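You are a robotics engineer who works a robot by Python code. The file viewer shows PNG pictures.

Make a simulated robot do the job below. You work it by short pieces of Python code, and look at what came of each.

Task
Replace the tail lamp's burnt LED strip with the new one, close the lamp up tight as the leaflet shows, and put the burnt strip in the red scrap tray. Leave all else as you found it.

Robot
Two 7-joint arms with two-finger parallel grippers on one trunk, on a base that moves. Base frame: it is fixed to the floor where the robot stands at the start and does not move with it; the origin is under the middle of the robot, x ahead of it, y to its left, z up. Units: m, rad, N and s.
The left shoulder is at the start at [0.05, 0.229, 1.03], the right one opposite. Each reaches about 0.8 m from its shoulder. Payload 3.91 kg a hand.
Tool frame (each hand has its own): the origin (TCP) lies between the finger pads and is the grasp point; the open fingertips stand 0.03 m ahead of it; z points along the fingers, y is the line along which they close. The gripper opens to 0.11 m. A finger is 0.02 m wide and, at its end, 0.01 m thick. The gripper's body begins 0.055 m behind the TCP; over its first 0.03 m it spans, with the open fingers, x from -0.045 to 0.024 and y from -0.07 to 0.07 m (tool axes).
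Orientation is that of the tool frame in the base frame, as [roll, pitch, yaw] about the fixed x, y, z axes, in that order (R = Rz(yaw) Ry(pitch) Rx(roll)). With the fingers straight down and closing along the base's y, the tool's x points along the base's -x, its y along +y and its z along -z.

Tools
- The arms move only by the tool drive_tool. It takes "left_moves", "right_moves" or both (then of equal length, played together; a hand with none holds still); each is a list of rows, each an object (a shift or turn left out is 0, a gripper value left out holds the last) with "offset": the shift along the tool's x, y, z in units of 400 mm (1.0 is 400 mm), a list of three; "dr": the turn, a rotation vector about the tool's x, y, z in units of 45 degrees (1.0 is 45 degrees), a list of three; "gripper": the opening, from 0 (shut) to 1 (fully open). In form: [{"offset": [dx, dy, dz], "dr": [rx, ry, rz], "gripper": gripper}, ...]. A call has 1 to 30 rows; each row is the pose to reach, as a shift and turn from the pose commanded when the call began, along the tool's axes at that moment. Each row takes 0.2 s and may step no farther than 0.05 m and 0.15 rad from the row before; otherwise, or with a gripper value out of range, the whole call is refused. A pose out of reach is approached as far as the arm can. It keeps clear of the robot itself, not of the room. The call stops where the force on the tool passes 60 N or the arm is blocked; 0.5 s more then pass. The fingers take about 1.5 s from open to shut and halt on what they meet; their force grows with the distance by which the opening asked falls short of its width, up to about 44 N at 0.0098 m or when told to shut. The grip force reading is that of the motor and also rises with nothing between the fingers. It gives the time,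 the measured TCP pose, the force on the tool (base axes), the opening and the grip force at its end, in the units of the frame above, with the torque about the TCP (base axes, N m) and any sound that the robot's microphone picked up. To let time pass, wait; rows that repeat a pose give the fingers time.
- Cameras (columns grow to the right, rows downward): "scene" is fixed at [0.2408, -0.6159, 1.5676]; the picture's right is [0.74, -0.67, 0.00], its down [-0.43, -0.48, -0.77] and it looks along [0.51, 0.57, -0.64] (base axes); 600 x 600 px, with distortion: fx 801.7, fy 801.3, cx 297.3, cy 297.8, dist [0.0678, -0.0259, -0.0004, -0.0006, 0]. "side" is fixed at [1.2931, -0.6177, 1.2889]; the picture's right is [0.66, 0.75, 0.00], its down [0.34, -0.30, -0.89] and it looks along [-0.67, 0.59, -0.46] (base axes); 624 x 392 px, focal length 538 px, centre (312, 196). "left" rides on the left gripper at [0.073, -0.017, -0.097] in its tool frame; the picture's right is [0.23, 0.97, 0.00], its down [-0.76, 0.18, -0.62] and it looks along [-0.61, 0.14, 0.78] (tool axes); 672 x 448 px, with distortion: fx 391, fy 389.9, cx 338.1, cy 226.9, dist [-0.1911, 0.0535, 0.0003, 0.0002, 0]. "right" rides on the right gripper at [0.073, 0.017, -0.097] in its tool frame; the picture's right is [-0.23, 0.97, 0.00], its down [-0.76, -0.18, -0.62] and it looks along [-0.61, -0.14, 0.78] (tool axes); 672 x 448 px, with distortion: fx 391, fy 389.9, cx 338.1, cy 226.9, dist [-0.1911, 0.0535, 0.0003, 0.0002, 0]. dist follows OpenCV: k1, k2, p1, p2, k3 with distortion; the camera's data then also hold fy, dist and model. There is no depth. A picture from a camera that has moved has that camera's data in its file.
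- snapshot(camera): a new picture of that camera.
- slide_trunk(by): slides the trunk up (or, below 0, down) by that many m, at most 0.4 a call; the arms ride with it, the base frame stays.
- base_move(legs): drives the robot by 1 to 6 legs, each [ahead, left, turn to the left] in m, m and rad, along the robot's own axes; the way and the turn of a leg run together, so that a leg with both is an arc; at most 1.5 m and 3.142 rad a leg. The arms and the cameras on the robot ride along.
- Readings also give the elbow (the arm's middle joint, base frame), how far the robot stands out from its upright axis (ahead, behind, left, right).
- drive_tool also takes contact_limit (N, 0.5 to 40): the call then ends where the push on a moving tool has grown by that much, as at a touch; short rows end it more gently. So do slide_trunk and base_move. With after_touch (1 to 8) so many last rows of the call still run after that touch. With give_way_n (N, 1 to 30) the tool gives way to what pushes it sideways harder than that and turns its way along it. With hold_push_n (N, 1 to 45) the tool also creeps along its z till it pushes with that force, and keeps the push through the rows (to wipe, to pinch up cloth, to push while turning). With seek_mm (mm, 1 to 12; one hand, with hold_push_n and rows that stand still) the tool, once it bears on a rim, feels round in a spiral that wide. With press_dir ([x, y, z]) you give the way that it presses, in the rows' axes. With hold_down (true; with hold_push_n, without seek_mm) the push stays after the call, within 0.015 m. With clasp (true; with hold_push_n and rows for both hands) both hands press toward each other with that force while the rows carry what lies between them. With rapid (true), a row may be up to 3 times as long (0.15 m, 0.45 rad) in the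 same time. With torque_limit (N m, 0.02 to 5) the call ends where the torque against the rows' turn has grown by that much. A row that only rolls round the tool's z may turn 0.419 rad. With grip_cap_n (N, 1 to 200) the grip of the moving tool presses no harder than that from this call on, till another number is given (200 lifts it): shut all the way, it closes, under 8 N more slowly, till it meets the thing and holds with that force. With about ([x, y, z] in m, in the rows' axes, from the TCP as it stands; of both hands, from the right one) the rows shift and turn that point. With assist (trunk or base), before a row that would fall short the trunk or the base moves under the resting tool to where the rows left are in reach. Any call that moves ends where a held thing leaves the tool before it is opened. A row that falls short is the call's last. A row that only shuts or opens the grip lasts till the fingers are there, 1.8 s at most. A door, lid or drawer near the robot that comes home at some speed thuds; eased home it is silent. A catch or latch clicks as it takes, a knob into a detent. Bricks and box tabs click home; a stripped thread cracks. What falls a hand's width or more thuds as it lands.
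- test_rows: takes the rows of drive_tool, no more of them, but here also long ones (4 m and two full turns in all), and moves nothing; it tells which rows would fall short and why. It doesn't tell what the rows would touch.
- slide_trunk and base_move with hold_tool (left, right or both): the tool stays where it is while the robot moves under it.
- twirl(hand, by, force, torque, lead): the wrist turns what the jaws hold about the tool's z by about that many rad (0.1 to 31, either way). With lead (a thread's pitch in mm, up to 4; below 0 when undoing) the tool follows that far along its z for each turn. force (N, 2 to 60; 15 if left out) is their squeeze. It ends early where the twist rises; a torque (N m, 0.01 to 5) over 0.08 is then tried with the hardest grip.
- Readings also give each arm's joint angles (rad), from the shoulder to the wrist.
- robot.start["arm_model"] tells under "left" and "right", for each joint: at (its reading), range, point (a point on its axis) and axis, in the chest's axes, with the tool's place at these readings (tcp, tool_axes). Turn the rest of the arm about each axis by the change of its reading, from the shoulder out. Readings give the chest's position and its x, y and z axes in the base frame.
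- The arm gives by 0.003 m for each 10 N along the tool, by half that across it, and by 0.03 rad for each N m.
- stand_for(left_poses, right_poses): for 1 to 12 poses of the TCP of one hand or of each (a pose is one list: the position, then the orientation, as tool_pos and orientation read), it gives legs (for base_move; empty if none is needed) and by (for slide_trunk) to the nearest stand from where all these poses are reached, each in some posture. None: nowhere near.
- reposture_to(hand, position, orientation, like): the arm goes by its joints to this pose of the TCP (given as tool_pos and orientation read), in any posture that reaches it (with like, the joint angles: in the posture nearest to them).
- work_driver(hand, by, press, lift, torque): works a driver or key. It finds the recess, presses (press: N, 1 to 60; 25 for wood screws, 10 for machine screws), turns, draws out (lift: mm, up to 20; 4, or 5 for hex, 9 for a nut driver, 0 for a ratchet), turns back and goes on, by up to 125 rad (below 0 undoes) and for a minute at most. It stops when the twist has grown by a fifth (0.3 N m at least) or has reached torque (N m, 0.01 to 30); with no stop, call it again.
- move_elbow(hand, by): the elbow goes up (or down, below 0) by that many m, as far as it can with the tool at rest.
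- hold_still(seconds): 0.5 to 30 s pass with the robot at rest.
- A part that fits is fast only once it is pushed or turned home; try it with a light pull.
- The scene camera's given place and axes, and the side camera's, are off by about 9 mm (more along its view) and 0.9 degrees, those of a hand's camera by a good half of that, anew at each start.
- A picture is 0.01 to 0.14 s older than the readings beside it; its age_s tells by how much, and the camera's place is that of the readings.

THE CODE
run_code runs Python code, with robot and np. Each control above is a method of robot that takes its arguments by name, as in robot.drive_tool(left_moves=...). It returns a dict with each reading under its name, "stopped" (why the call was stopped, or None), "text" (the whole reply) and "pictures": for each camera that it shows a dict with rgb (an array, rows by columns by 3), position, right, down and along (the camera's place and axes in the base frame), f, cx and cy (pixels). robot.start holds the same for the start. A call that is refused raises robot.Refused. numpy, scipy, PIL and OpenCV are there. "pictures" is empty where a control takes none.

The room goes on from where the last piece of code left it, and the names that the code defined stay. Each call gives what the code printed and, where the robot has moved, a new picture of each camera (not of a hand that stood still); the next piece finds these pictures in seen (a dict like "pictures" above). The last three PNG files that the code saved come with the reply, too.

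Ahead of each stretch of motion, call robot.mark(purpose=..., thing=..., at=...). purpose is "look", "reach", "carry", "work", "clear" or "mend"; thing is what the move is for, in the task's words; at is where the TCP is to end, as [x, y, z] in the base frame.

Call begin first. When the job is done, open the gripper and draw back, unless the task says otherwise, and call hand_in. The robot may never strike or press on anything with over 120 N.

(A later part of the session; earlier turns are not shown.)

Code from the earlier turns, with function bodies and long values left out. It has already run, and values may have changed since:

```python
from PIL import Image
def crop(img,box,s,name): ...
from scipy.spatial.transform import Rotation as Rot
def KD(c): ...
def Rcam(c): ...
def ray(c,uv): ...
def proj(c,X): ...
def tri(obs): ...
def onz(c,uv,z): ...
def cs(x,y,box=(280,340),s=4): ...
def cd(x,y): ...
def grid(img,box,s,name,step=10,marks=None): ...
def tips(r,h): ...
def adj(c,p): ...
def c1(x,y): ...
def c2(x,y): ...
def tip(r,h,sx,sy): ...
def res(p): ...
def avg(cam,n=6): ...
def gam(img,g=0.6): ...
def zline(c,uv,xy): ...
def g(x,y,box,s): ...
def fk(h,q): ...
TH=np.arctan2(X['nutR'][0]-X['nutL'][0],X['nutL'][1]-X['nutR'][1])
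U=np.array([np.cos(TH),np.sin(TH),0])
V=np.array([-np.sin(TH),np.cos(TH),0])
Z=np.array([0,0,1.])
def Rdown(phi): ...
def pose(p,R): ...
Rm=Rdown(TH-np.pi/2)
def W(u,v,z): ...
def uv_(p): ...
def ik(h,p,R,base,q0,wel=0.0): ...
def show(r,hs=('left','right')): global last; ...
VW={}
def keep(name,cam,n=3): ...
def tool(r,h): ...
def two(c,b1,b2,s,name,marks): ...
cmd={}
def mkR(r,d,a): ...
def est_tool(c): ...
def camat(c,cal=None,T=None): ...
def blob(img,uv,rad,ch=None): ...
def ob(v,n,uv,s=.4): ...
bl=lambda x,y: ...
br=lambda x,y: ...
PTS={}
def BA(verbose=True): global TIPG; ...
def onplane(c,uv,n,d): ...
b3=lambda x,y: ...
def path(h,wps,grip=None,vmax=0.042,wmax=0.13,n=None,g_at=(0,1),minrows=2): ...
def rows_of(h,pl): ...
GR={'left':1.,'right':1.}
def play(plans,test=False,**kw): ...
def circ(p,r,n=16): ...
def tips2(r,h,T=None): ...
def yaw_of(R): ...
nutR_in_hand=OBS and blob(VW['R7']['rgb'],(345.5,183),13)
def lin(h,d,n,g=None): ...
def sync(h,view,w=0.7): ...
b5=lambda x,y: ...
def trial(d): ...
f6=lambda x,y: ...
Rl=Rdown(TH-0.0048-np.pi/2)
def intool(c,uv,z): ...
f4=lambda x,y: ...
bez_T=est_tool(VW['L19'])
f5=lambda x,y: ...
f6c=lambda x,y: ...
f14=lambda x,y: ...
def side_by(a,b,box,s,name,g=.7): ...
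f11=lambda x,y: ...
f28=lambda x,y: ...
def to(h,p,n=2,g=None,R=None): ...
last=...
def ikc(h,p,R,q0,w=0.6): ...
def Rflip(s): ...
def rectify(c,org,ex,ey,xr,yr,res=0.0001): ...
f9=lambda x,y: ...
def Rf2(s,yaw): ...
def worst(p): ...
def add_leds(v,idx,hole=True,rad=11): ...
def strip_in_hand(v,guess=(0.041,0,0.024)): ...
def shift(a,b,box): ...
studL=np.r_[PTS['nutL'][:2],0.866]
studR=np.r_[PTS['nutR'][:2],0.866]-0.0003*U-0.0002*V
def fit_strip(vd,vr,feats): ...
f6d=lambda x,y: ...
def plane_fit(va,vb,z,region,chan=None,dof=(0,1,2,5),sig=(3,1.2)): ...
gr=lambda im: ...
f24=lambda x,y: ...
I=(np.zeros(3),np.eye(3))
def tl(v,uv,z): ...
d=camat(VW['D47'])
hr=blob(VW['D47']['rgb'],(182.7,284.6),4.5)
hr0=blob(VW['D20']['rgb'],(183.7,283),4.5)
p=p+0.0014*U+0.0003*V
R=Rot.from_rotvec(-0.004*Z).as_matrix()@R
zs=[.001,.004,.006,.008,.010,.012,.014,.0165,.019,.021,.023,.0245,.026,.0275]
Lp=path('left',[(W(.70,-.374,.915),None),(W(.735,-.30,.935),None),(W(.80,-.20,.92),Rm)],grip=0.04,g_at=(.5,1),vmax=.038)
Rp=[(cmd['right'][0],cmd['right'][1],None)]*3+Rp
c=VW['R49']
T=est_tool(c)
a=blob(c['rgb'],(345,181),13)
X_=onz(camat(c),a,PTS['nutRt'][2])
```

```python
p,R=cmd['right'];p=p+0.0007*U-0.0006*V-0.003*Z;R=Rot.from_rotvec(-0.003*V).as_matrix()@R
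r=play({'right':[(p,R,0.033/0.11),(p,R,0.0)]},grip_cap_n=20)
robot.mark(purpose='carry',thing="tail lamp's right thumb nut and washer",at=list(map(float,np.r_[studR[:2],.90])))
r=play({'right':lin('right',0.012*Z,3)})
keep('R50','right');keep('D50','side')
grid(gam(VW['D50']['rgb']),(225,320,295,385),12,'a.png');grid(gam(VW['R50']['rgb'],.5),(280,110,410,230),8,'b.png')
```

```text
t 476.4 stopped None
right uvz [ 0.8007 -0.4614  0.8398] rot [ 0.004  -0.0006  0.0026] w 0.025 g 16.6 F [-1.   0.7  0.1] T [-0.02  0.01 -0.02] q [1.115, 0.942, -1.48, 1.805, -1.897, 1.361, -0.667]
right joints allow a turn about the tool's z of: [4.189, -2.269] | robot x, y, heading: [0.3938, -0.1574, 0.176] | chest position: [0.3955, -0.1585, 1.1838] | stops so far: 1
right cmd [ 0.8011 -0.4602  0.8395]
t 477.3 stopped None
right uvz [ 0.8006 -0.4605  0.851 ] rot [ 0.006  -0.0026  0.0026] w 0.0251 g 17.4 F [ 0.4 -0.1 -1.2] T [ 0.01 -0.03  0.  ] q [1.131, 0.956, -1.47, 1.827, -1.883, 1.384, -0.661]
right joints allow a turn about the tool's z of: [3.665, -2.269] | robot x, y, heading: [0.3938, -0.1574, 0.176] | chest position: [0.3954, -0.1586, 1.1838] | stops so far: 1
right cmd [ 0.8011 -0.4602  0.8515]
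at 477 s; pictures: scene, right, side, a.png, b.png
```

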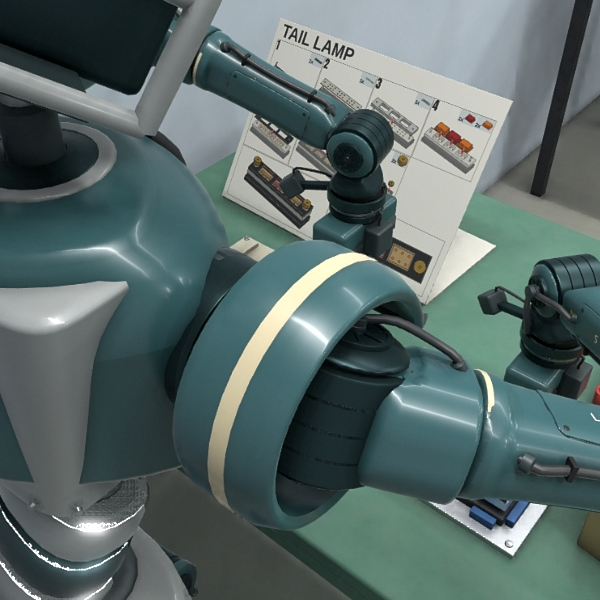

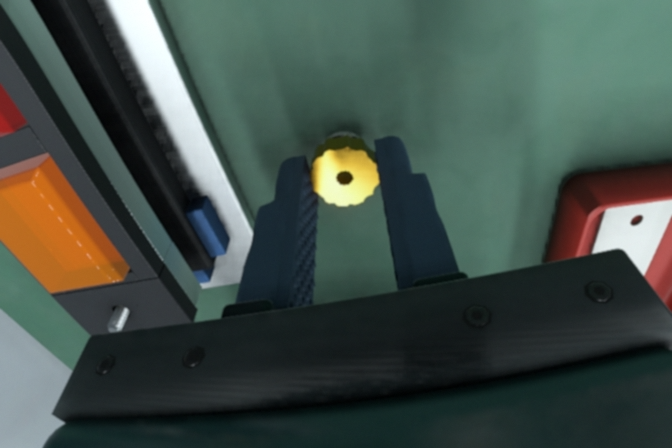

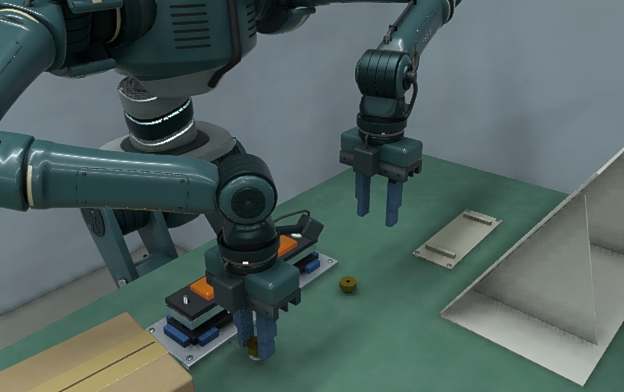

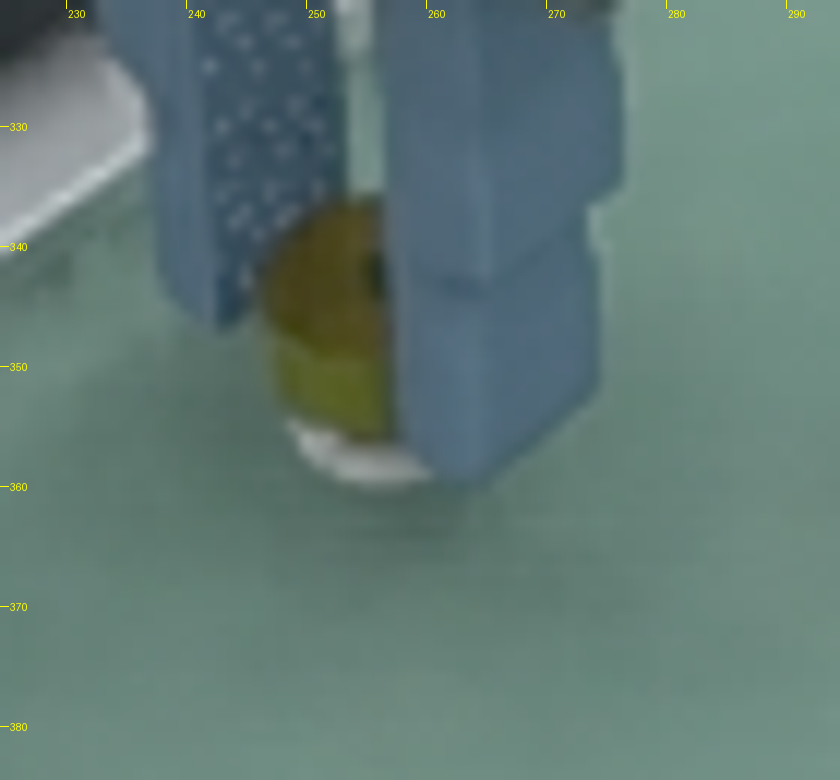

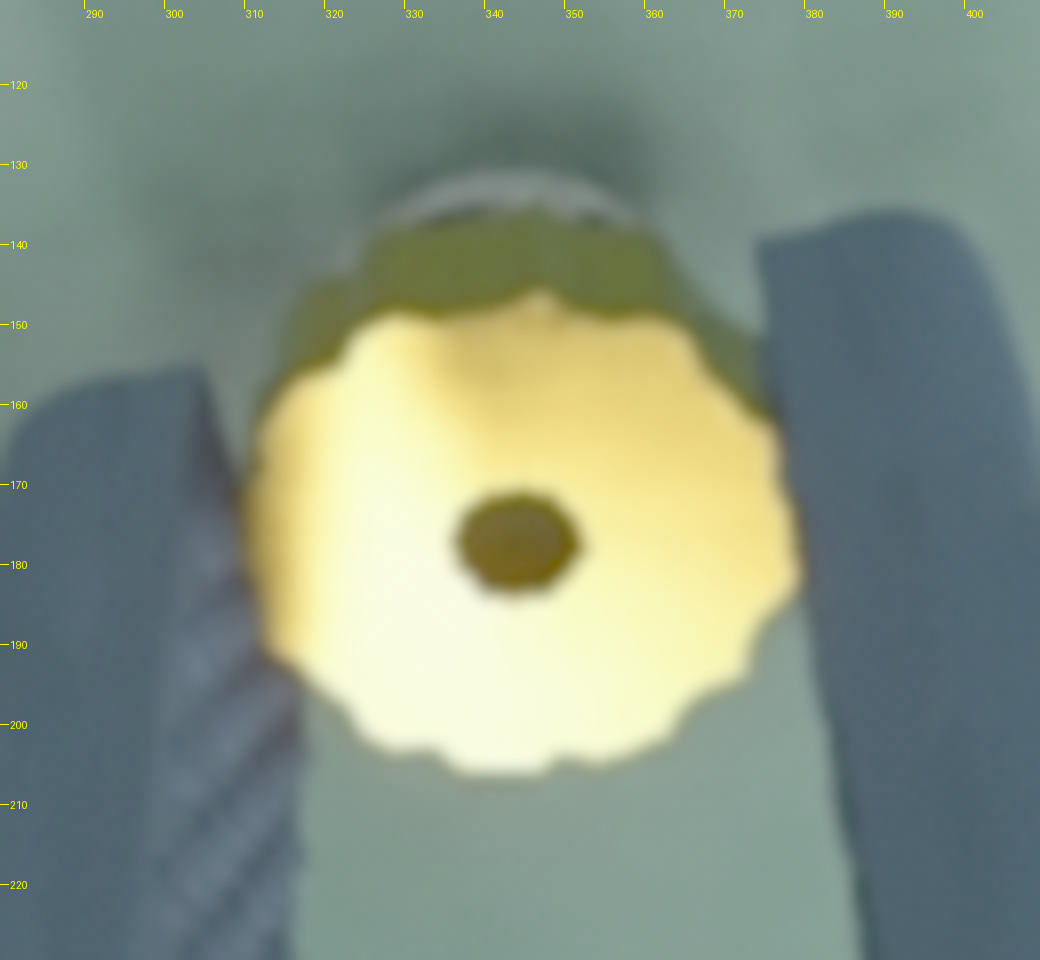

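```python
aR=blob(VW['R50']['rgb'],(344,177.5),13);nin=tl('R50',aR,0.0220);print(aR,nin,tl('R7',nutR_in_hand,0.0208))
Rn=Rdown(TH-np.pi/2+1.058)
hov=np.r_[(studR-Rn@nin)[:2],0.9105]
pl=path('right',[(W(.798,-.461,.895),Rdown(TH-np.pi/2+.25)),(W(.76,-.47,.922),Rdown(TH-np.pi/2+.65)),(hov+0.008*Z+0.003*U,Rn),(hov,None)],vmax=.022,wmax=.13)
r=play({'right':pl})
keep('R51','right');keep('D51','side',5)
T=est_tool(VW['R51']);print('nut-stud by reading',uv_(T[0]+T[1]@nin-studR),T[1][:,2])
d=camat(VW['D51']);h_=blob(VW['D51']['rgb'],proj(d,T[0]+T[1]@nin),3.6);print('side',h_,uv_(onz(d,h_,T[0][2]-.022)-studR),uv_(zline(d,h_,studR[:2])-studR))
side_by(VW['D7']['rgb'],VW['D51']['rgb'],(160,260,210,320),13,'a.png',.6)
side_by(VW['R7']['rgb'],VW['R51']['rgb'],(210,30,450,230),2.8,'b.png',.7)
```

```text
[344.1746 177.552 ] [0.001  0.0002 0.022 ] [-0.0009  0.0002  0.0208]
t 480.0 stopped None
right uvz [ 0.6986 -0.4857  0.9116] rot [-0.0006  0.0052  1.0546] w 0.0251 g 16.9 F [ 0.   0.7 -0.3] T [-0.01 -0.02  0.01] q [1.164, 1.262, -1.468, 2.271, -1.847, 1.44, -1.581]
right joints allow a turn about the tool's z of: [4.538, -1.396] | robot x, y, heading: [0.3938, -0.1574, 0.176] | chest position: [0.3948, -0.1594, 1.1905] | stops so far: 1
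right cmd [ 0.6983 -0.485   0.9105]
nut-stud by reading [ 0.0009 -0.0007  0.0237] [-0.0032 -0.0044 -1.    ]
side [181.1758 279.8253] [ 0.0001 -0.0014  0.0237] [-0.0006 -0.0009  0.0231]
at 480 s; pictures: scene, right, side, a.png, b.png
```

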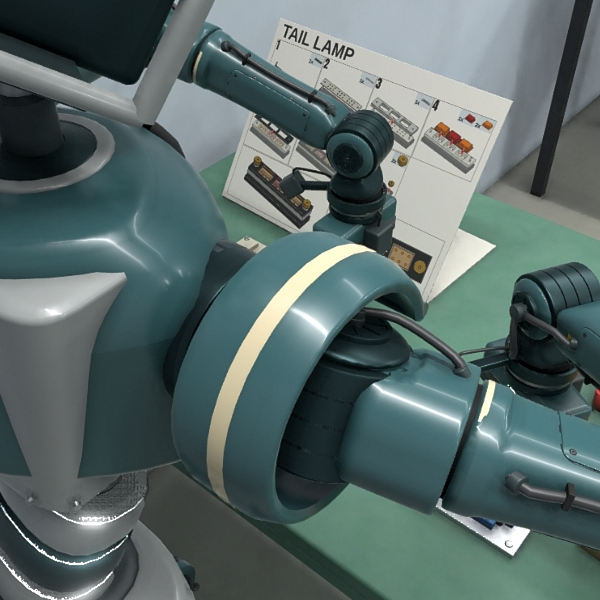

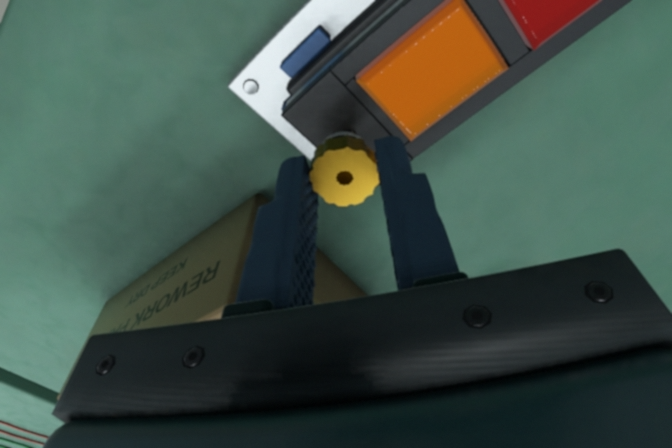

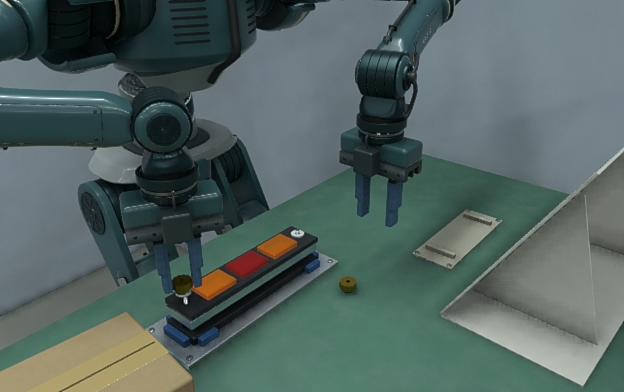

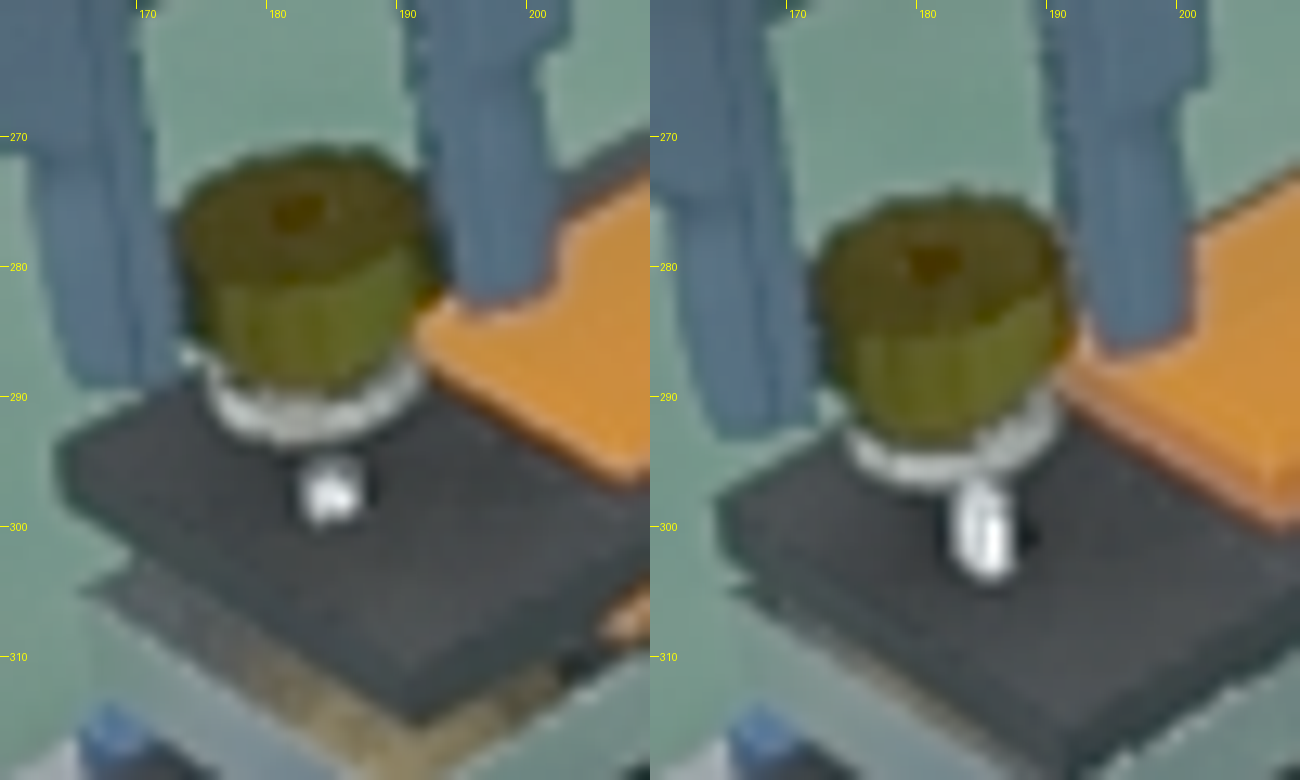

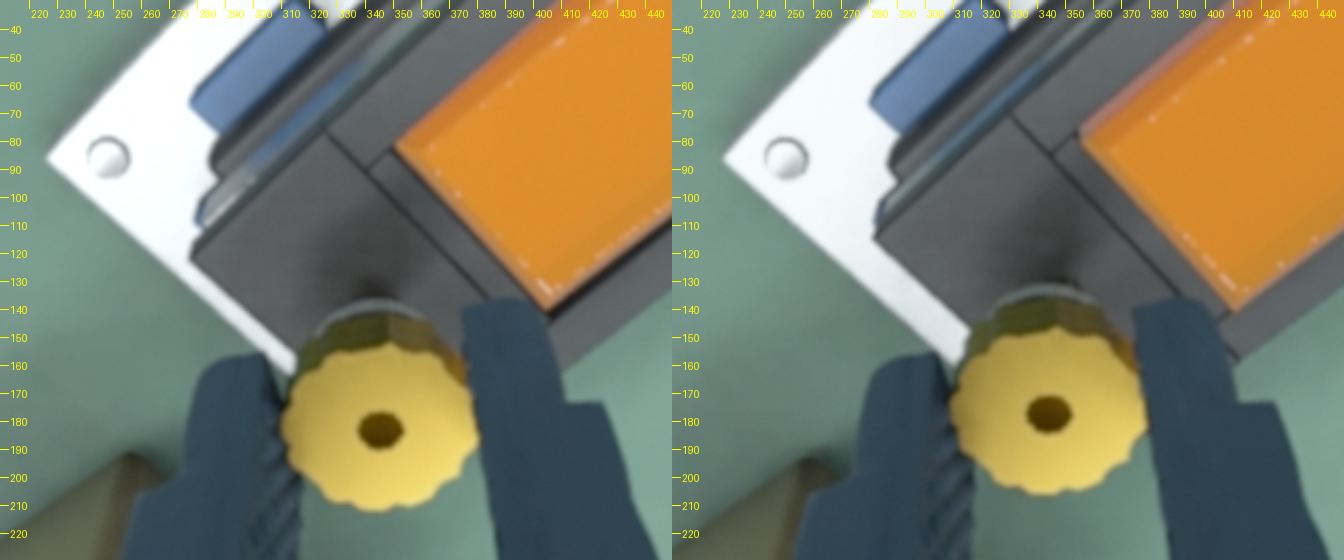

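```python
p,R=cmd['right'];p=p-0.0001*U+0.0011*V;R=Rot.from_rotvec(0.003*U-0.003*V).as_matrix()@R
zs=[.001,.003,.005,.007,.0085,.010,.0115,.013,.0145]
r=play({'right':[(p-z*Z,R,None) for z in zs]},contact_limit=3)
pn=p.copy()
keep('R52','right');keep('D52','side',5)
T=est_tool(VW['R52']);print('nut top',uv_(T[0]+T[1]@nin),T[1][:,2],blob(VW['R52']['rgb'],aR,13))
h_=blob(VW['D52']['rgb'],proj(d,T[0]+T[1]@nin),3.6);print('side',h_,uv_(zline(d,h_,studR[:2])))
side_by(VW['D6']['rgb'],VW['D52']['rgb'],(160,265,210,325),13,'a.png',.6)
```

```text
STOPPED: cmd from reading
t 481.6 stopped stopped in row 6 (right hand): the force on the tool changed by as much as was asked; the commanded pose now lies on the row's line, as far along as the tool got
right uvz [ 0.6972 -0.4846  0.9058] rot [ 0.0028 -0.0027  1.0556] w 0.0251 g 17.2 F [-0.4 -0.1  0.4] T [-0.01  0.    0.  ] q [1.15, 1.264, -1.473, 2.274, -1.866, 1.421, -1.576]
right joints allow a turn about the tool's z of: [4.538, -1.396] | robot x, y, heading: [0.3938, -0.1574, 0.176] | chest position: [0.3947, -0.1593, 1.1903] | stops so far: 1 | stopped in row 6 (right hand): the force on the tool changed by as much as was asked; the commanded pose now lies on the row's line, as far along as the tool got
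right cmd [ 0.6972 -0.4846  0.9058]
nut top [ 0.6964 -0.4836  0.8839] [ 0.0016  0.0034 -1.    ] [344.2379 177.6208]
side [182.5956 282.0985] [ 0.6976 -0.4841  0.8854]
at 482 s; pictures: scene, right, side, a.png
```

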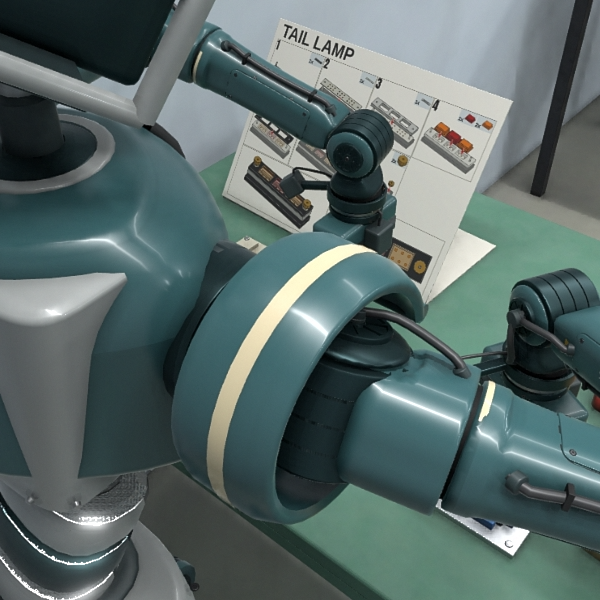

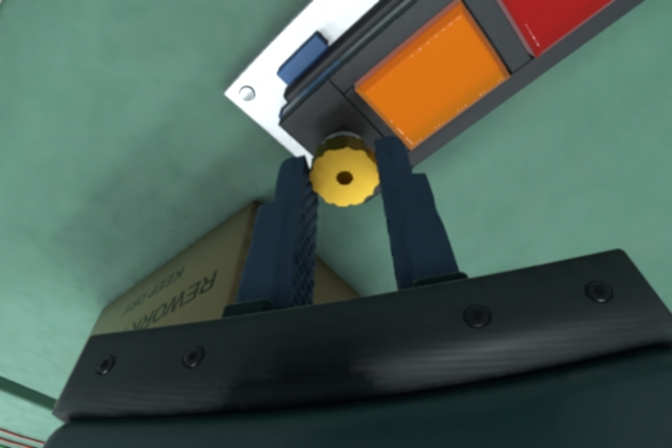

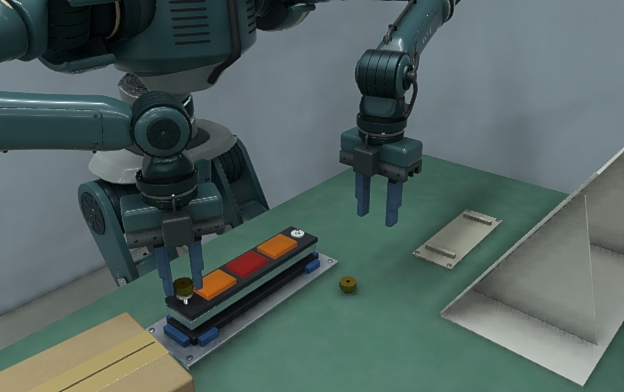

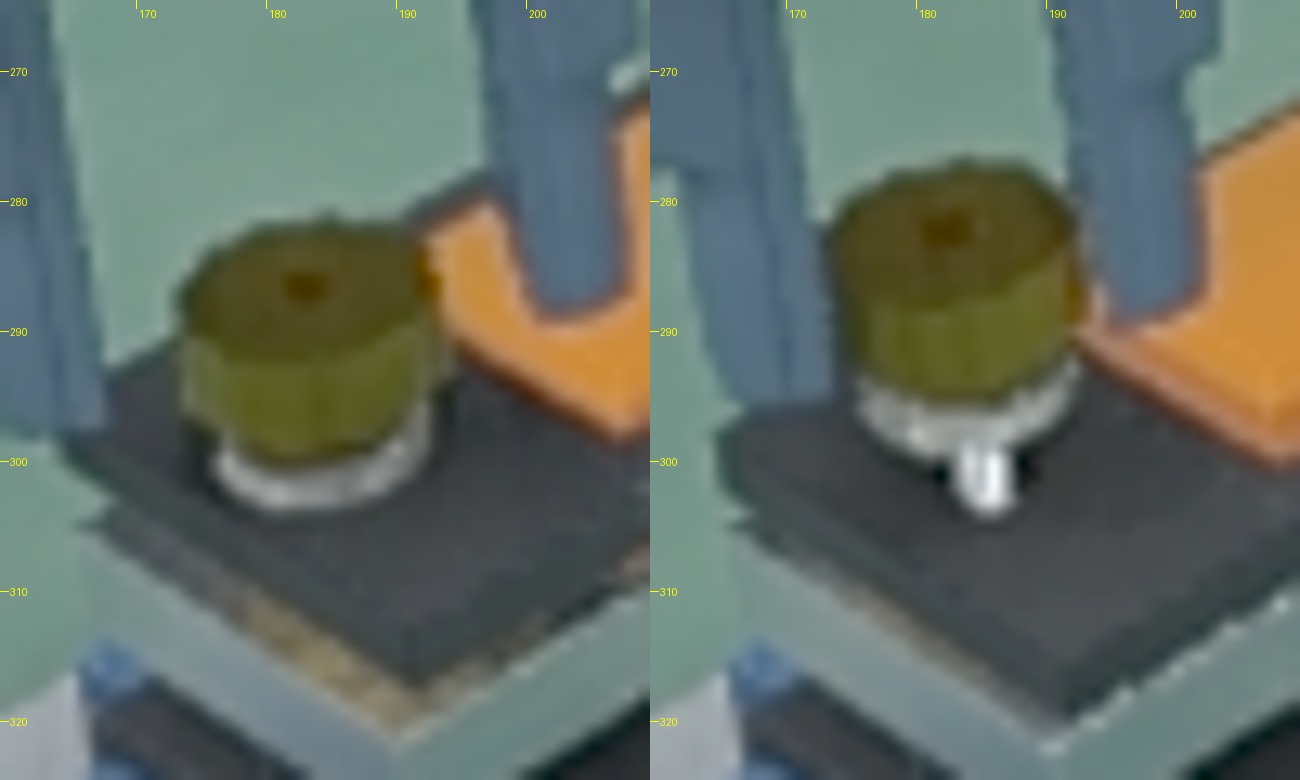

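```python
import inspect
print(cmd['right'], GR)
print(uv_(cmd['right'][0]), pn)
```

```text
(array([ 0.762 , -0.3745,  0.9058]), array([[-0.9351,  0.3544,  0.0025],
       [ 0.3544,  0.9351,  0.0034],
       [-0.0011,  0.0041, -1.    ]])) {'left': np.float64(0.36363636363636365), 'right': 0.0}
[ 0.6972 -0.4846  0.9058] [ 0.7628 -0.3737  0.9105]
at 482 s; pictures: none, as the robot has not moved
```

```python
keep('R53','right',4);keep('D53','side',4);keep('S53','scene',3)
grid(gam(VW['D53']['rgb']) if False else VW['D53']['rgb'],(150,250,220,320),12,'a.png')
grid(VW['R53']['rgb'],(270,110,420,260),6,'b.png')
Image.fromarray(VW['R53']['rgb']).save('c.png')
show(last)
```

```text
t 481.6 stopped stopped in row 6 (right hand): the force on the tool changed by as much as was asked; the commanded pose now lies on the row's line, as far along as the tool got
left uvz [ 0.7985 -0.2     0.9214] rot [ 0.006  -0.0046 -0.0004] w 0.0403 g 0.1 F [-0.1 -0.3  1.3] T [0.   0.   0.01] q [1.628, 0.236, -1.892, 1.625, 1.606, -1.264, -0.22]
right uvz [ 0.6972 -0.4846  0.9058] rot [ 0.0028 -0.0027  1.0556] w 0.0251 g 17.2 F [-0.4 -0.1  0.4] T [-0.01  0.    0.  ] q [1.15, 1.264, -1.473, 2.274, -1.866, 1.421, -1.576]
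right joints allow a turn about the tool's z of: [4.538, -1.396] | robot x, y, heading: [0.3938, -0.1574, 0.176] | chest position: [0.3947, -0.1593, 1.1903] | stops so far: 1 | stopped in row 6 (right hand): the force on the tool changed by as much as was asked; the commanded pose now lies on the row's line, as far along as the tool got
at 482 s; pictures: a.png, b.png, c.png
```

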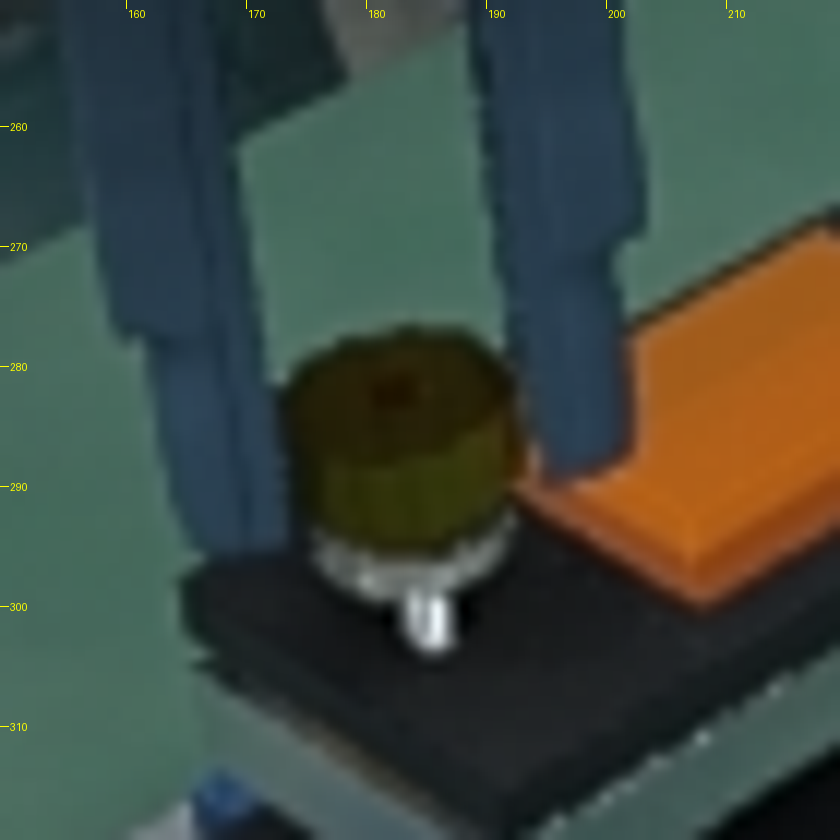

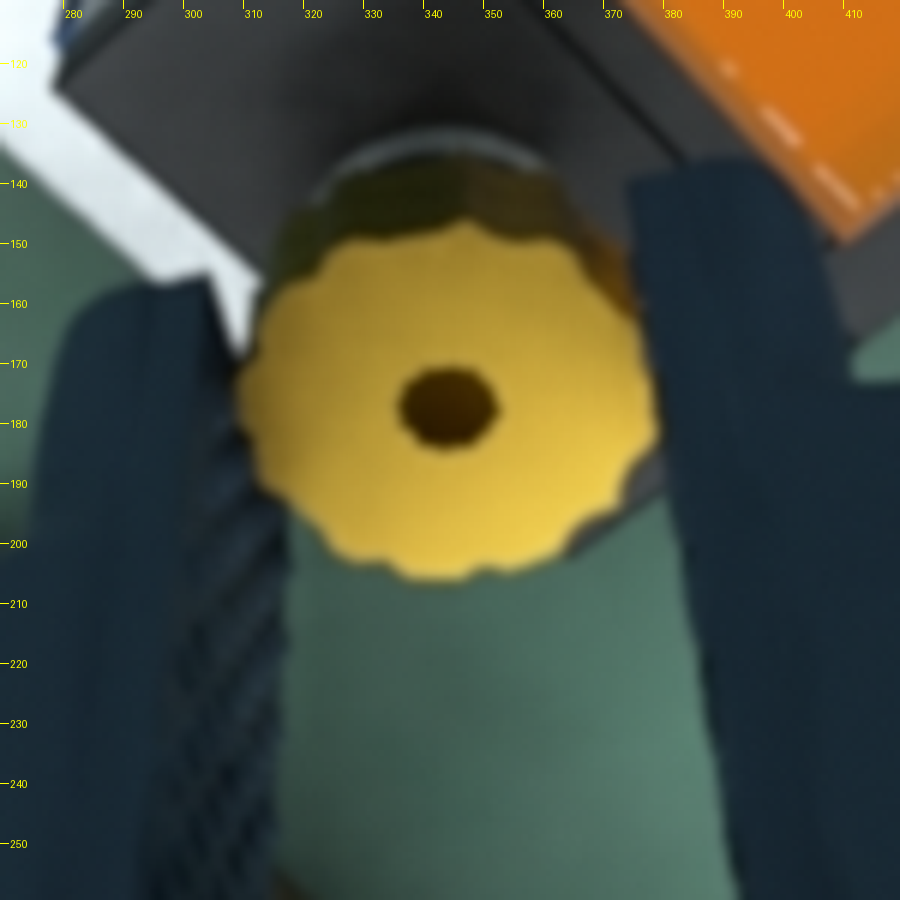

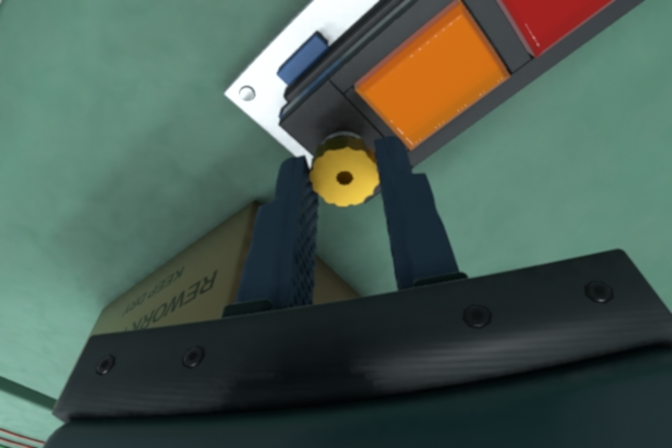

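```python
print([(k,v['cam'],round(v['r']['t'])) for k,v in VW.items()])
print(PTS if len(str(PTS))<3000 else list(PTS))
for k,v in VW.items():
    if v['cam']=='right':
        p,R=est_tool(v);print(k,uv_(p),np.round(Rot.from_matrix(R@Rm.T).as_rotvec()@np.array([U,V,Z]).T,3),v['r']['right_width'])
```

```text
[('S1', 'scene', 4), ('D1', 'side', 4), ('L1', 'left', 4), ('R1', 'right', 4), ('L0', 'left', 0), ('R0', 'right', 0), ('S0', 'scene', 0), ('D0', 'side', 0), ('R2', 'right', 9), ('D2', 'side', 9), ('S2', 'scene', 9), ('R3', 'right', 10), ('D3', 'side', 10), ('R4', 'right', 82), ('D4', 'side', 82), ('S4', 'scene', 82), ('R5', 'right', 160), ('D5', 'side', 160), ('S5', 'scene', 160), ('R6', 'right', 242), ('D6', 'side', 242), ('S6', 'scene', 242), ('R7', 'right', 245), ('D7', 'side', 245), ('S7', 'scene', 245), ('D8', 'side', 248), ('R9', 'right', 250), ('D9', 'side', 250), ('R10', 'right', 251), ('D10', 'side', 251), ('L11', 'left', 254), ('D11', 'side', 254), ('R11', 'right', 254), ('S11', 'scene', 254), ('L12', 'left', 256), ('D12', 'side', 256), ('L13', 'left', 330), ('D13', 'side', 330), ('L14', 'left', 331), ('L15', 'left', 373), ('D15', 'side', 373), ('L16', 'left', 380), ('D16', 'side', 380), ('L17', 'left', 380), ('L18', 'left', 383), ('D18', 'side', 383), ('S18', 'scene', 383), ('L19', 'left', 384), ('D19', 'side', 384), ('L20', 'left', 386), ('D20', 'side', 386), ('L21', 'left', 391), ('D21', 'side', 391), ('S21', 'scene', 391), ('L22', 'left', 392), ('D22', 'side', 392), ('L23', 'left', 394), ('D23', 'side', 394), ('L24', 'left', 396), ('D24', 'side', 396), ('L25', 'left', 398), ('D25', 'side', 398), ('S25', 'scene', 398), ('D26', 'side', 409), ('L26', 'left', 409), ('L27', 'left', 412), ('R27', 'right', 412), ('D27', 'side', 412), ('L28', 'left', 419), ('R28',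 'right', 419), ('D28', 'side', 419), ('S28', 'scene', 419), ('R29', 'right', 420), ('S29', 'scene', 420), ('L29', 'left', 420), ('R30', 'right', 422), ('S30', 'scene', 422), ('R31', 'right', 423), ('R32', 'right', 425), ('S32', 'scene', 425), ('L32', 'left', 425), ('D32', 'side', 425), ('R33', 'right', 431), ('L33', 'left', 431), ('D33', 'side', 431), ('S33', 'scene', 431), ('R34', 'right', 435), ('R35', 'right', 438), ('D35', 'side', 438), ('S35', 'scene', 438), ('R36', 'right', 441), ('D36', 'side', 441), ('S36', 'scene', 441), ('R37', 'right', 443), ('D37', 'side', 443), ('R38', 'right', 444), ('D38', 'side', 444), ('R39', 'right', 447), ('D39', 'side', 447), ('S39', 'scene', 447), ('R40', 'right', 449), ('D40', 'side', 449), ('R41', 'right', 451), ('D41', 'side', 451), ('L42', 'left', 456), ('D42', 'side', 456), ('S42', 'scene', 456), ('L43', 'left', 459), ('D43', 'side', 459), ('L44', 'left', 460), ('L45', 'left', 463), ('D45', 'side', 463), ('L46', 'left', 464), ('L47', 'left', 468), ('D47', 'side', 468), ('L48', 'left', 471), ('D48', 'side', 471), ('R49', 'right', 475), ('D49', 'side', 475), ('L49', 'left', 475), ('R50', 'right', 477), ('D50', 'side', 477), ('R51', 'right', 480), ('D51', 'side', 480), ('R52', 'right', 482), ('D52', 'side', 482), ('R53', 'right', 482), ('D53', 'side', 482), ('S53', 'scene', 482)]
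{'bezel farR': array([ 0.7918, -0.3834,  0.8548]), 'bezel nearR': array([ 0.7374, -0.3909,  0.8549]), 'holeL': array([0.8384, 0.2089, 0.8127]), 'holeR': array([ 0.8698, -0.0043,  0.8123]), 'ledf0': array([0.8517, 0.1812, 0.8126]), 'ledf1': array([0.8539, 0.1652, 0.8126]), 'ledf2': array([0.8562, 0.1492, 0.8129]), 'ledf3': array([0.8606, 0.1196, 0.813 ]), 'ledf4': array([0.8628, 0.1035, 0.8134]), 'ledf5': array([0.8651, 0.0878, 0.8132]), 'ledf6': array([0.8695, 0.0583, 0.8129]), 'ledf7': array([0.8719, 0.0426, 0.8129]), 'ledf8': array([0.8743, 0.0268, 0.8127]), 'ledn0': array([0.8338, 0.1786, 0.8126]), 'ledn1': array([0.8362, 0.1627, 0.8126]), 'ledn2': array([0.8384, 0.1467, 0.8129]), 'ledn3': array([0.8428, 0.117 , 0.813 ]), 'ledn4': array([0.845 , 0.1009, 0.8134]), 'ledn5': array([0.8473, 0.0851, 0.8132]), 'ledn6': array([0.8517, 0.0556, 0.8129]), 'ledn7': array([0.8541, 0.0399, 0.8129]), 'ledn8': array([0.8565, 0.0241, 0.8127]), 'nutL': array([ 0.7311, -0.1607,  0.8737]), 'nutR': array([ 0.7625, -0.374 ,  0.8738]), 'plate farR': array([ 0.8167, -0.4073,  0.8064]), 's farL': array([0.8587, 0.2246, 0.8128]), 's farR': array([ 0.8932, -0.0131,  0.8121]), 's nearL': array([0.8146, 0.2179, 0.813 ]), 's nearR': array([ 0.8497, -0.02  ,  0.8121]), 'screw farR': array([ 0.806 , -0.3996,  0.8073]), 'screw nearR': array([ 0.7276, -0.411 ,  0.8074]), 'nutRt': array([ 0.8602, -0.3343,  0.8179]), 'screw farL': array([ 0.7662, -0.1232,  0.8074]), 'screw nearL': array([ 0.6869, -0.1349,  0.8081])}
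R1 [ 0.7274 -0.5497  1.1563] [-0.001  0.     1.594] 0.1099
R0 [ 0.2981 -0.3907  1.0654] [-0.    -0.     1.421] 0.1099
R2 [ 0.6982 -0.4827  0.9997] [0.001 0.001 0.001] 0.1099
R3 [ 0.6977 -0.4842  0.8964] [0.001 0.002 0.001] 0.0399
R4 [ 0.6973 -0.4853  0.8997] [-0.001  0.009  2.091] 0.0382
R5 [ 0.6967 -0.4849  0.9023] [-0.02   0.005 -0.636] 0.0373
R6 [ 0.698  -0.4858  0.9053] [0.011 0.001 1.058] 0.0392
R7 [ 0.6982 -0.4837  0.9166] [-0.001 -0.002  1.058] 0.0251
R9 [ 0.8008 -0.4585  0.839 ] [-0.004 -0.005  0.003] 0.0251
R10 [ 0.8008 -0.4585  0.839 ] [-0.004 -0.005  0.003] 0.0402
R11 [ 0.7207 -0.6178  0.9798] [-0.006 -0.     0.001] 0.0659
R27 [ 0.7203 -0.6185  1.028 ] [-0.006  0.001  0.001] 0.0659
R28 [ 0.7594 -0.2853  1.165 ] [ 3.077  0.009 -0.004] 0.0567
R29 [ 0.7597 -0.2807  1.2018] [-3.14  -0.007 -0.01 ] 0.0476
R30 [ 0.7594 -0.2811  1.2126] [-3.14  -0.009  0.009] 0.0476
R31 [ 0.7594 -0.2812  1.2123] [-3.14  -0.009  0.009] 0.0432
R32 [ 0.7599 -0.2808  1.1828] [-3.14  -0.009  0.01 ] 0.0432
R33 [ 0.9258 -0.6292  0.9863] [ 0.126 -0.008 -0.064] 0.0432
R34 [ 0.941  -0.6426  0.8347] [-0.002 -0.001 -0.063] 0.0432
R35 [ 0.8839 -0.481   0.9742] [-0.004 -0.003 -0.004] 0.0582
R36 [ 0.8594 -0.0684  0.8722] [-0.002 -0.002 -0.005] 0.0582
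R37 [ 0.8602 -0.0683  0.8367] [-0.004 -0.001 -0.005] 0.0428
R38 [ 0.8593 -0.0677  0.8521] [-0.005 -0.    -0.005] 0.0428
R39 [ 0.6991 -0.4167  0.899 ] [-0.    -0.006 -0.012] 0.0428
R40 [ 0.6974 -0.4183  0.8811] [-0.    -0.004 -0.013] 0.0428
R41 [ 0.6981 -0.4189  0.8569] [-0.002 -0.005 -0.012] 0.0428
R49 [ 0.8002 -0.4596  0.8428] [-0.001  0.004 -0.006] 0.0397
R50 [ 0.8004 -0.4612  0.8518] [ 0.004 -0.002  0.002] 0.0251
R51 [ 0.6993 -0.4856  0.9117] [-0.001  0.006  1.055] 0.0251
R52 [ 0.6972 -0.4844  0.9059] [ 0.002 -0.004  1.055] 0.0251
R53 [ 0.6972 -0.4844  0.9059] [ 0.002 -0.004  1.055] 0.0251
at 482 s; pictures: none, as the robot has not moved
```

```python
side_by(VW['R6']['rgb'],VW['R53']['rgb'],(210,20,430,230),4,'a.png',g=.7)
side_by(VW['R7']['rgb'],VW['R51']['rgb'],(210,20,430,230),4,'b.png',g=.7)
side_by(VW['D6']['rgb'],VW['D53']['rgb'],(155,260,215,320),12,'c.png',g=.7)
```

```text
at 482 s; pictures: a.png, b.png, c.png
```

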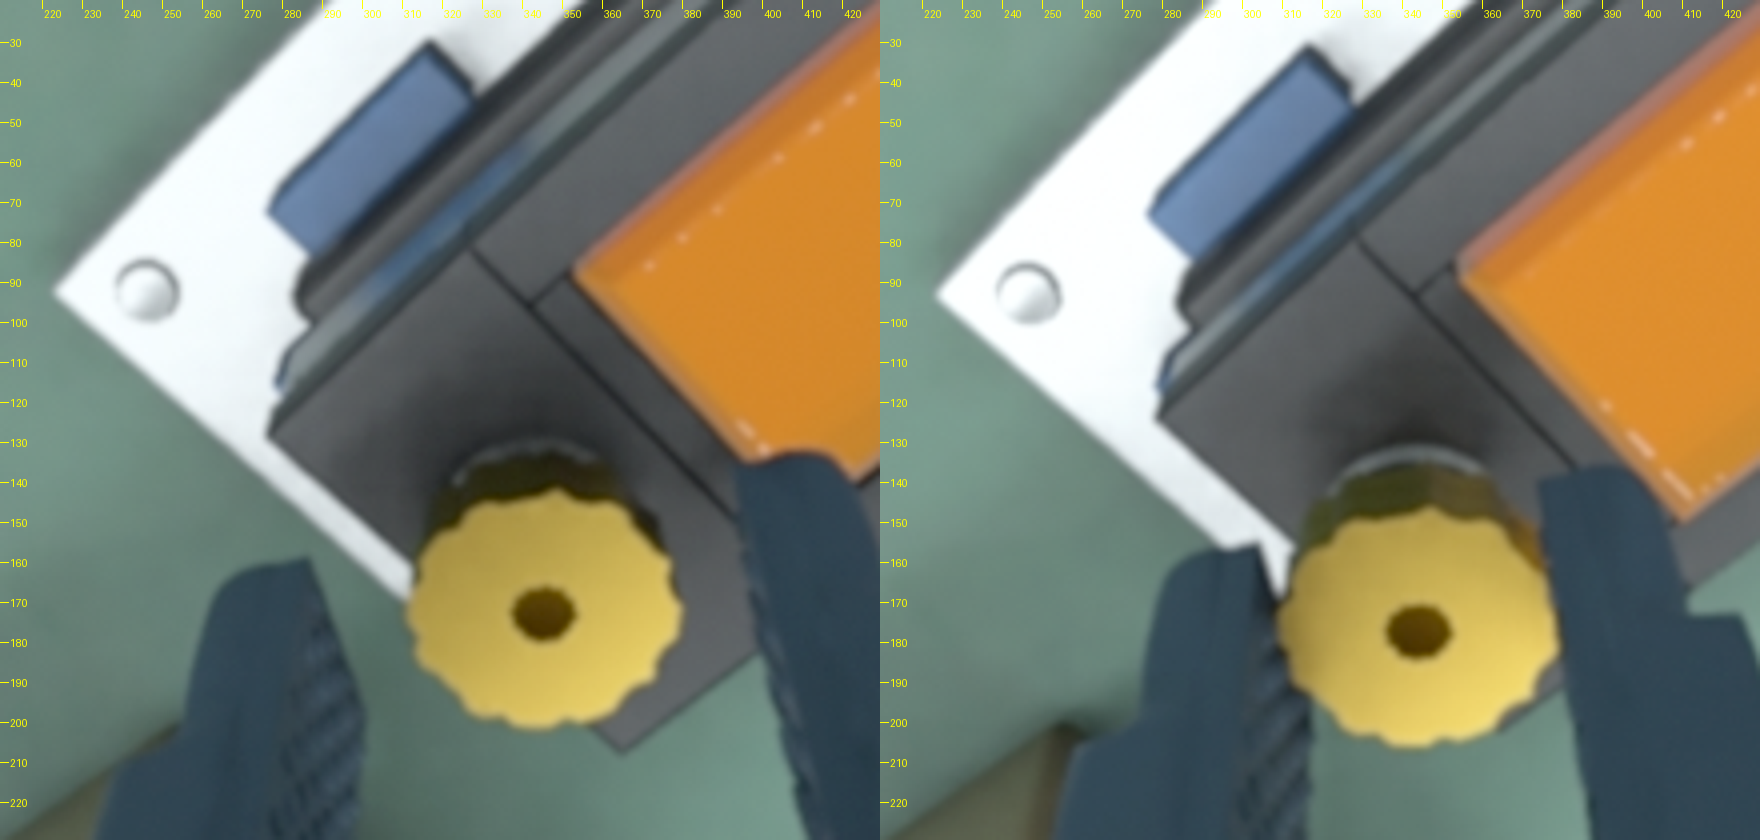

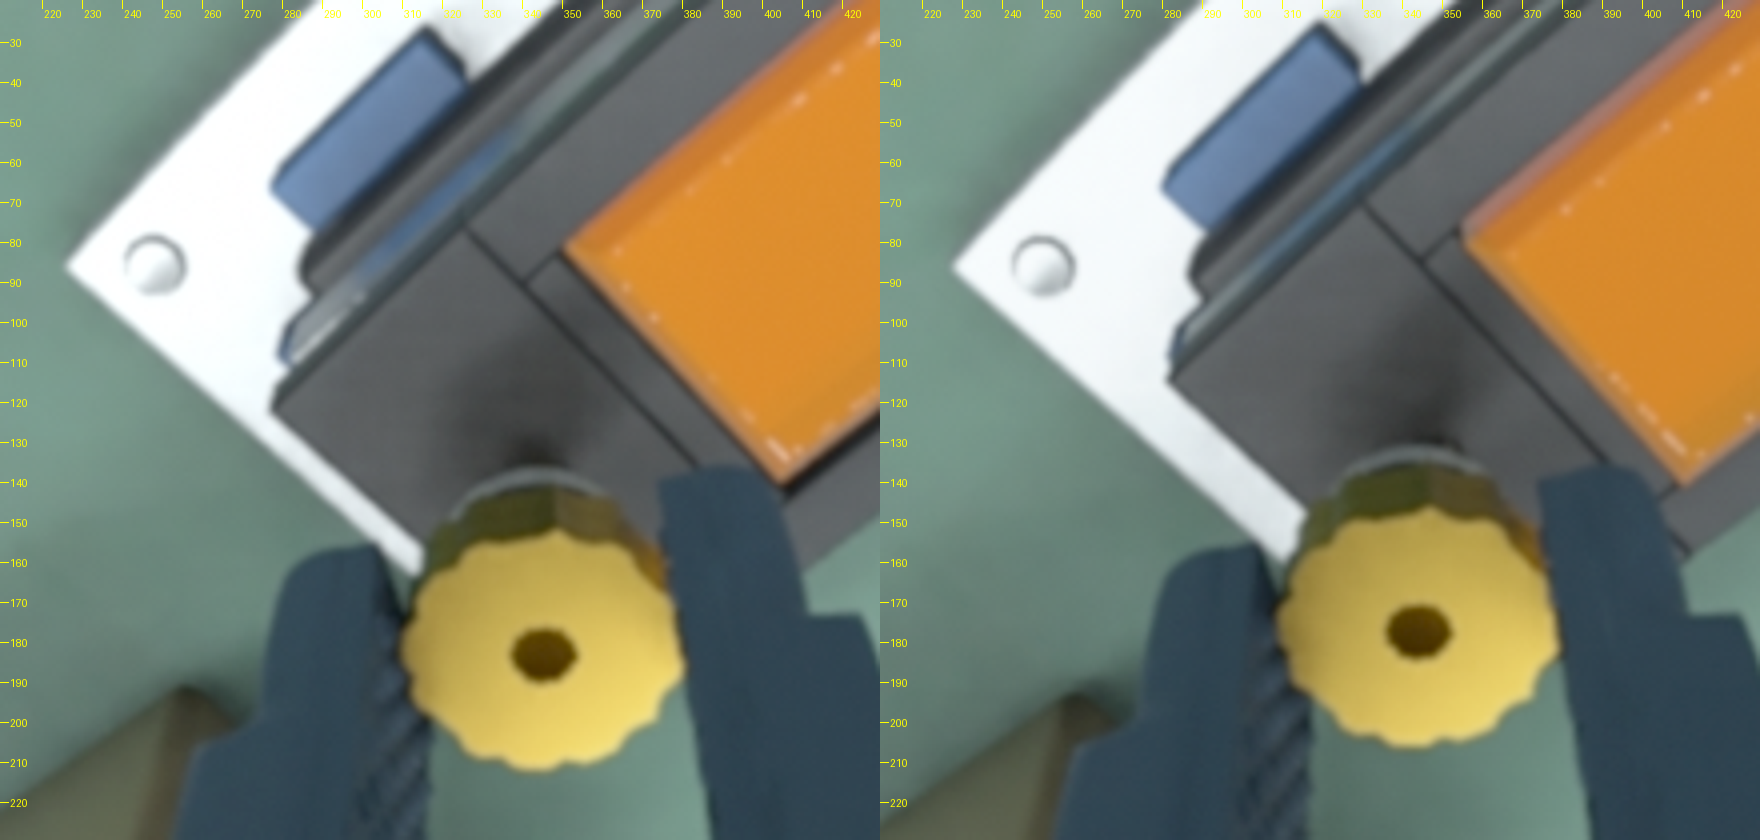

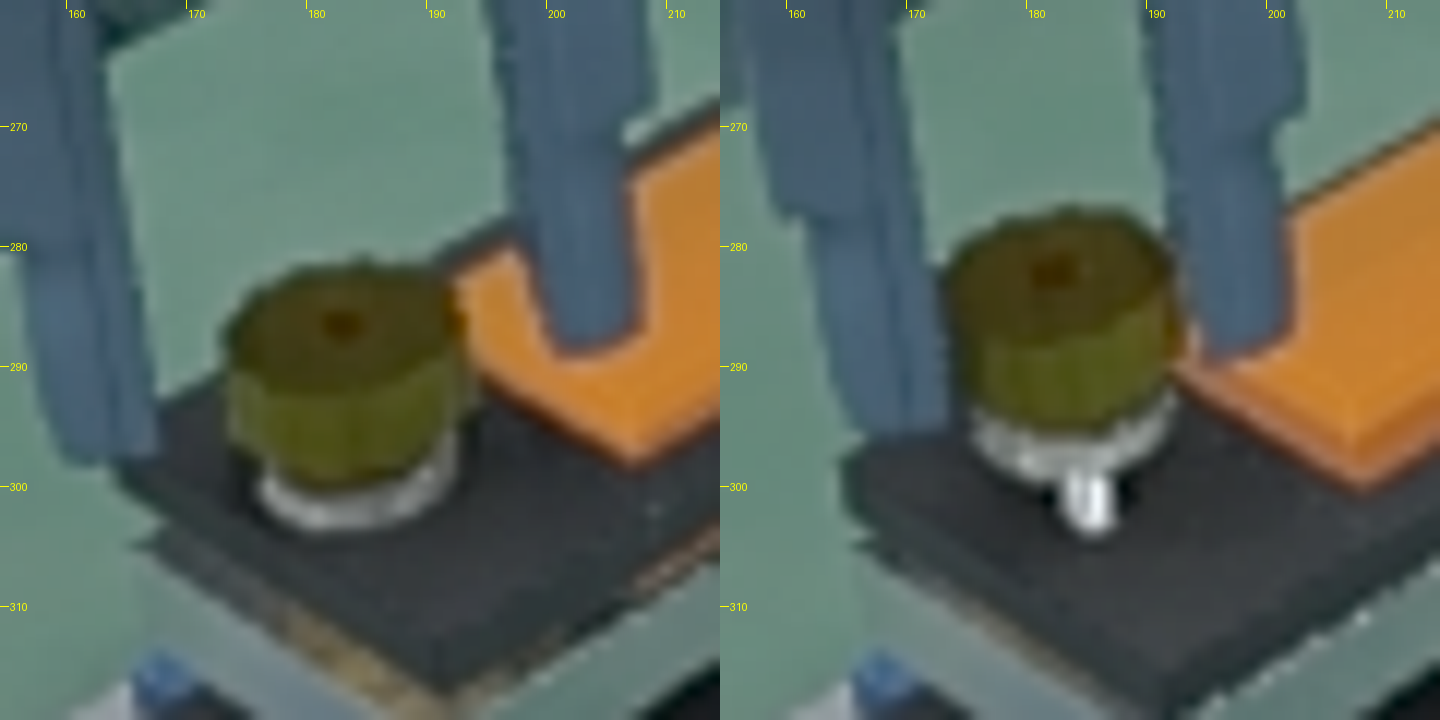

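```python
def nutrel(k,huv,zn,suv,Rover=None):
    v=VW[k];p,R=est_tool(v)
    c=camat(v,T=(p,R if Rover is None else Rover))
    h=blob(v['rgb'],np.array(huv,float),12)
    s=np.array(suv,float)
    S=onz(c,s,0.8073);N=onz(c,h,zn)
    return h,uv_(S),uv_(N),uv_(N-S)
for k,h,z,s in (('R6',(345.4,173),0.8782,(246,92)),('R53',(344.2,177.6),0.8845,(246.4,92.7))):
    print(k,nutrel(k,h,z,s))
for k,px in(('D0',(184.2,289.7)),('D6',(182.8,286.6)),('D53',(182.2,282.2))):
    h=blob(VW[k]['rgb'],np.array(px),3.5)
    print(k,h,zline(d,h,studR) if 'zline' in globals() else None)
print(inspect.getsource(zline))
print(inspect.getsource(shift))
```

```text
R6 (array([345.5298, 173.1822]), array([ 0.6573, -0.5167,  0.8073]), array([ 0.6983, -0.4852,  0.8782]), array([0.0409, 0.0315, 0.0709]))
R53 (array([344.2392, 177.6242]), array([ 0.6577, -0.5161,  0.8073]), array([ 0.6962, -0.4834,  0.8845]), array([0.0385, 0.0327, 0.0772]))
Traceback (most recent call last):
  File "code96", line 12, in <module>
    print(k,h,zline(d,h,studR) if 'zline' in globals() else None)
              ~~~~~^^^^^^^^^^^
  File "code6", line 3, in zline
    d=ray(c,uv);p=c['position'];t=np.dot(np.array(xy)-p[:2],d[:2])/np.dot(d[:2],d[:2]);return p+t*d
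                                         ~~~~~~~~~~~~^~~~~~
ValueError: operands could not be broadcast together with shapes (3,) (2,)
at 482 s; pictures: none, as the robot has not moved
```

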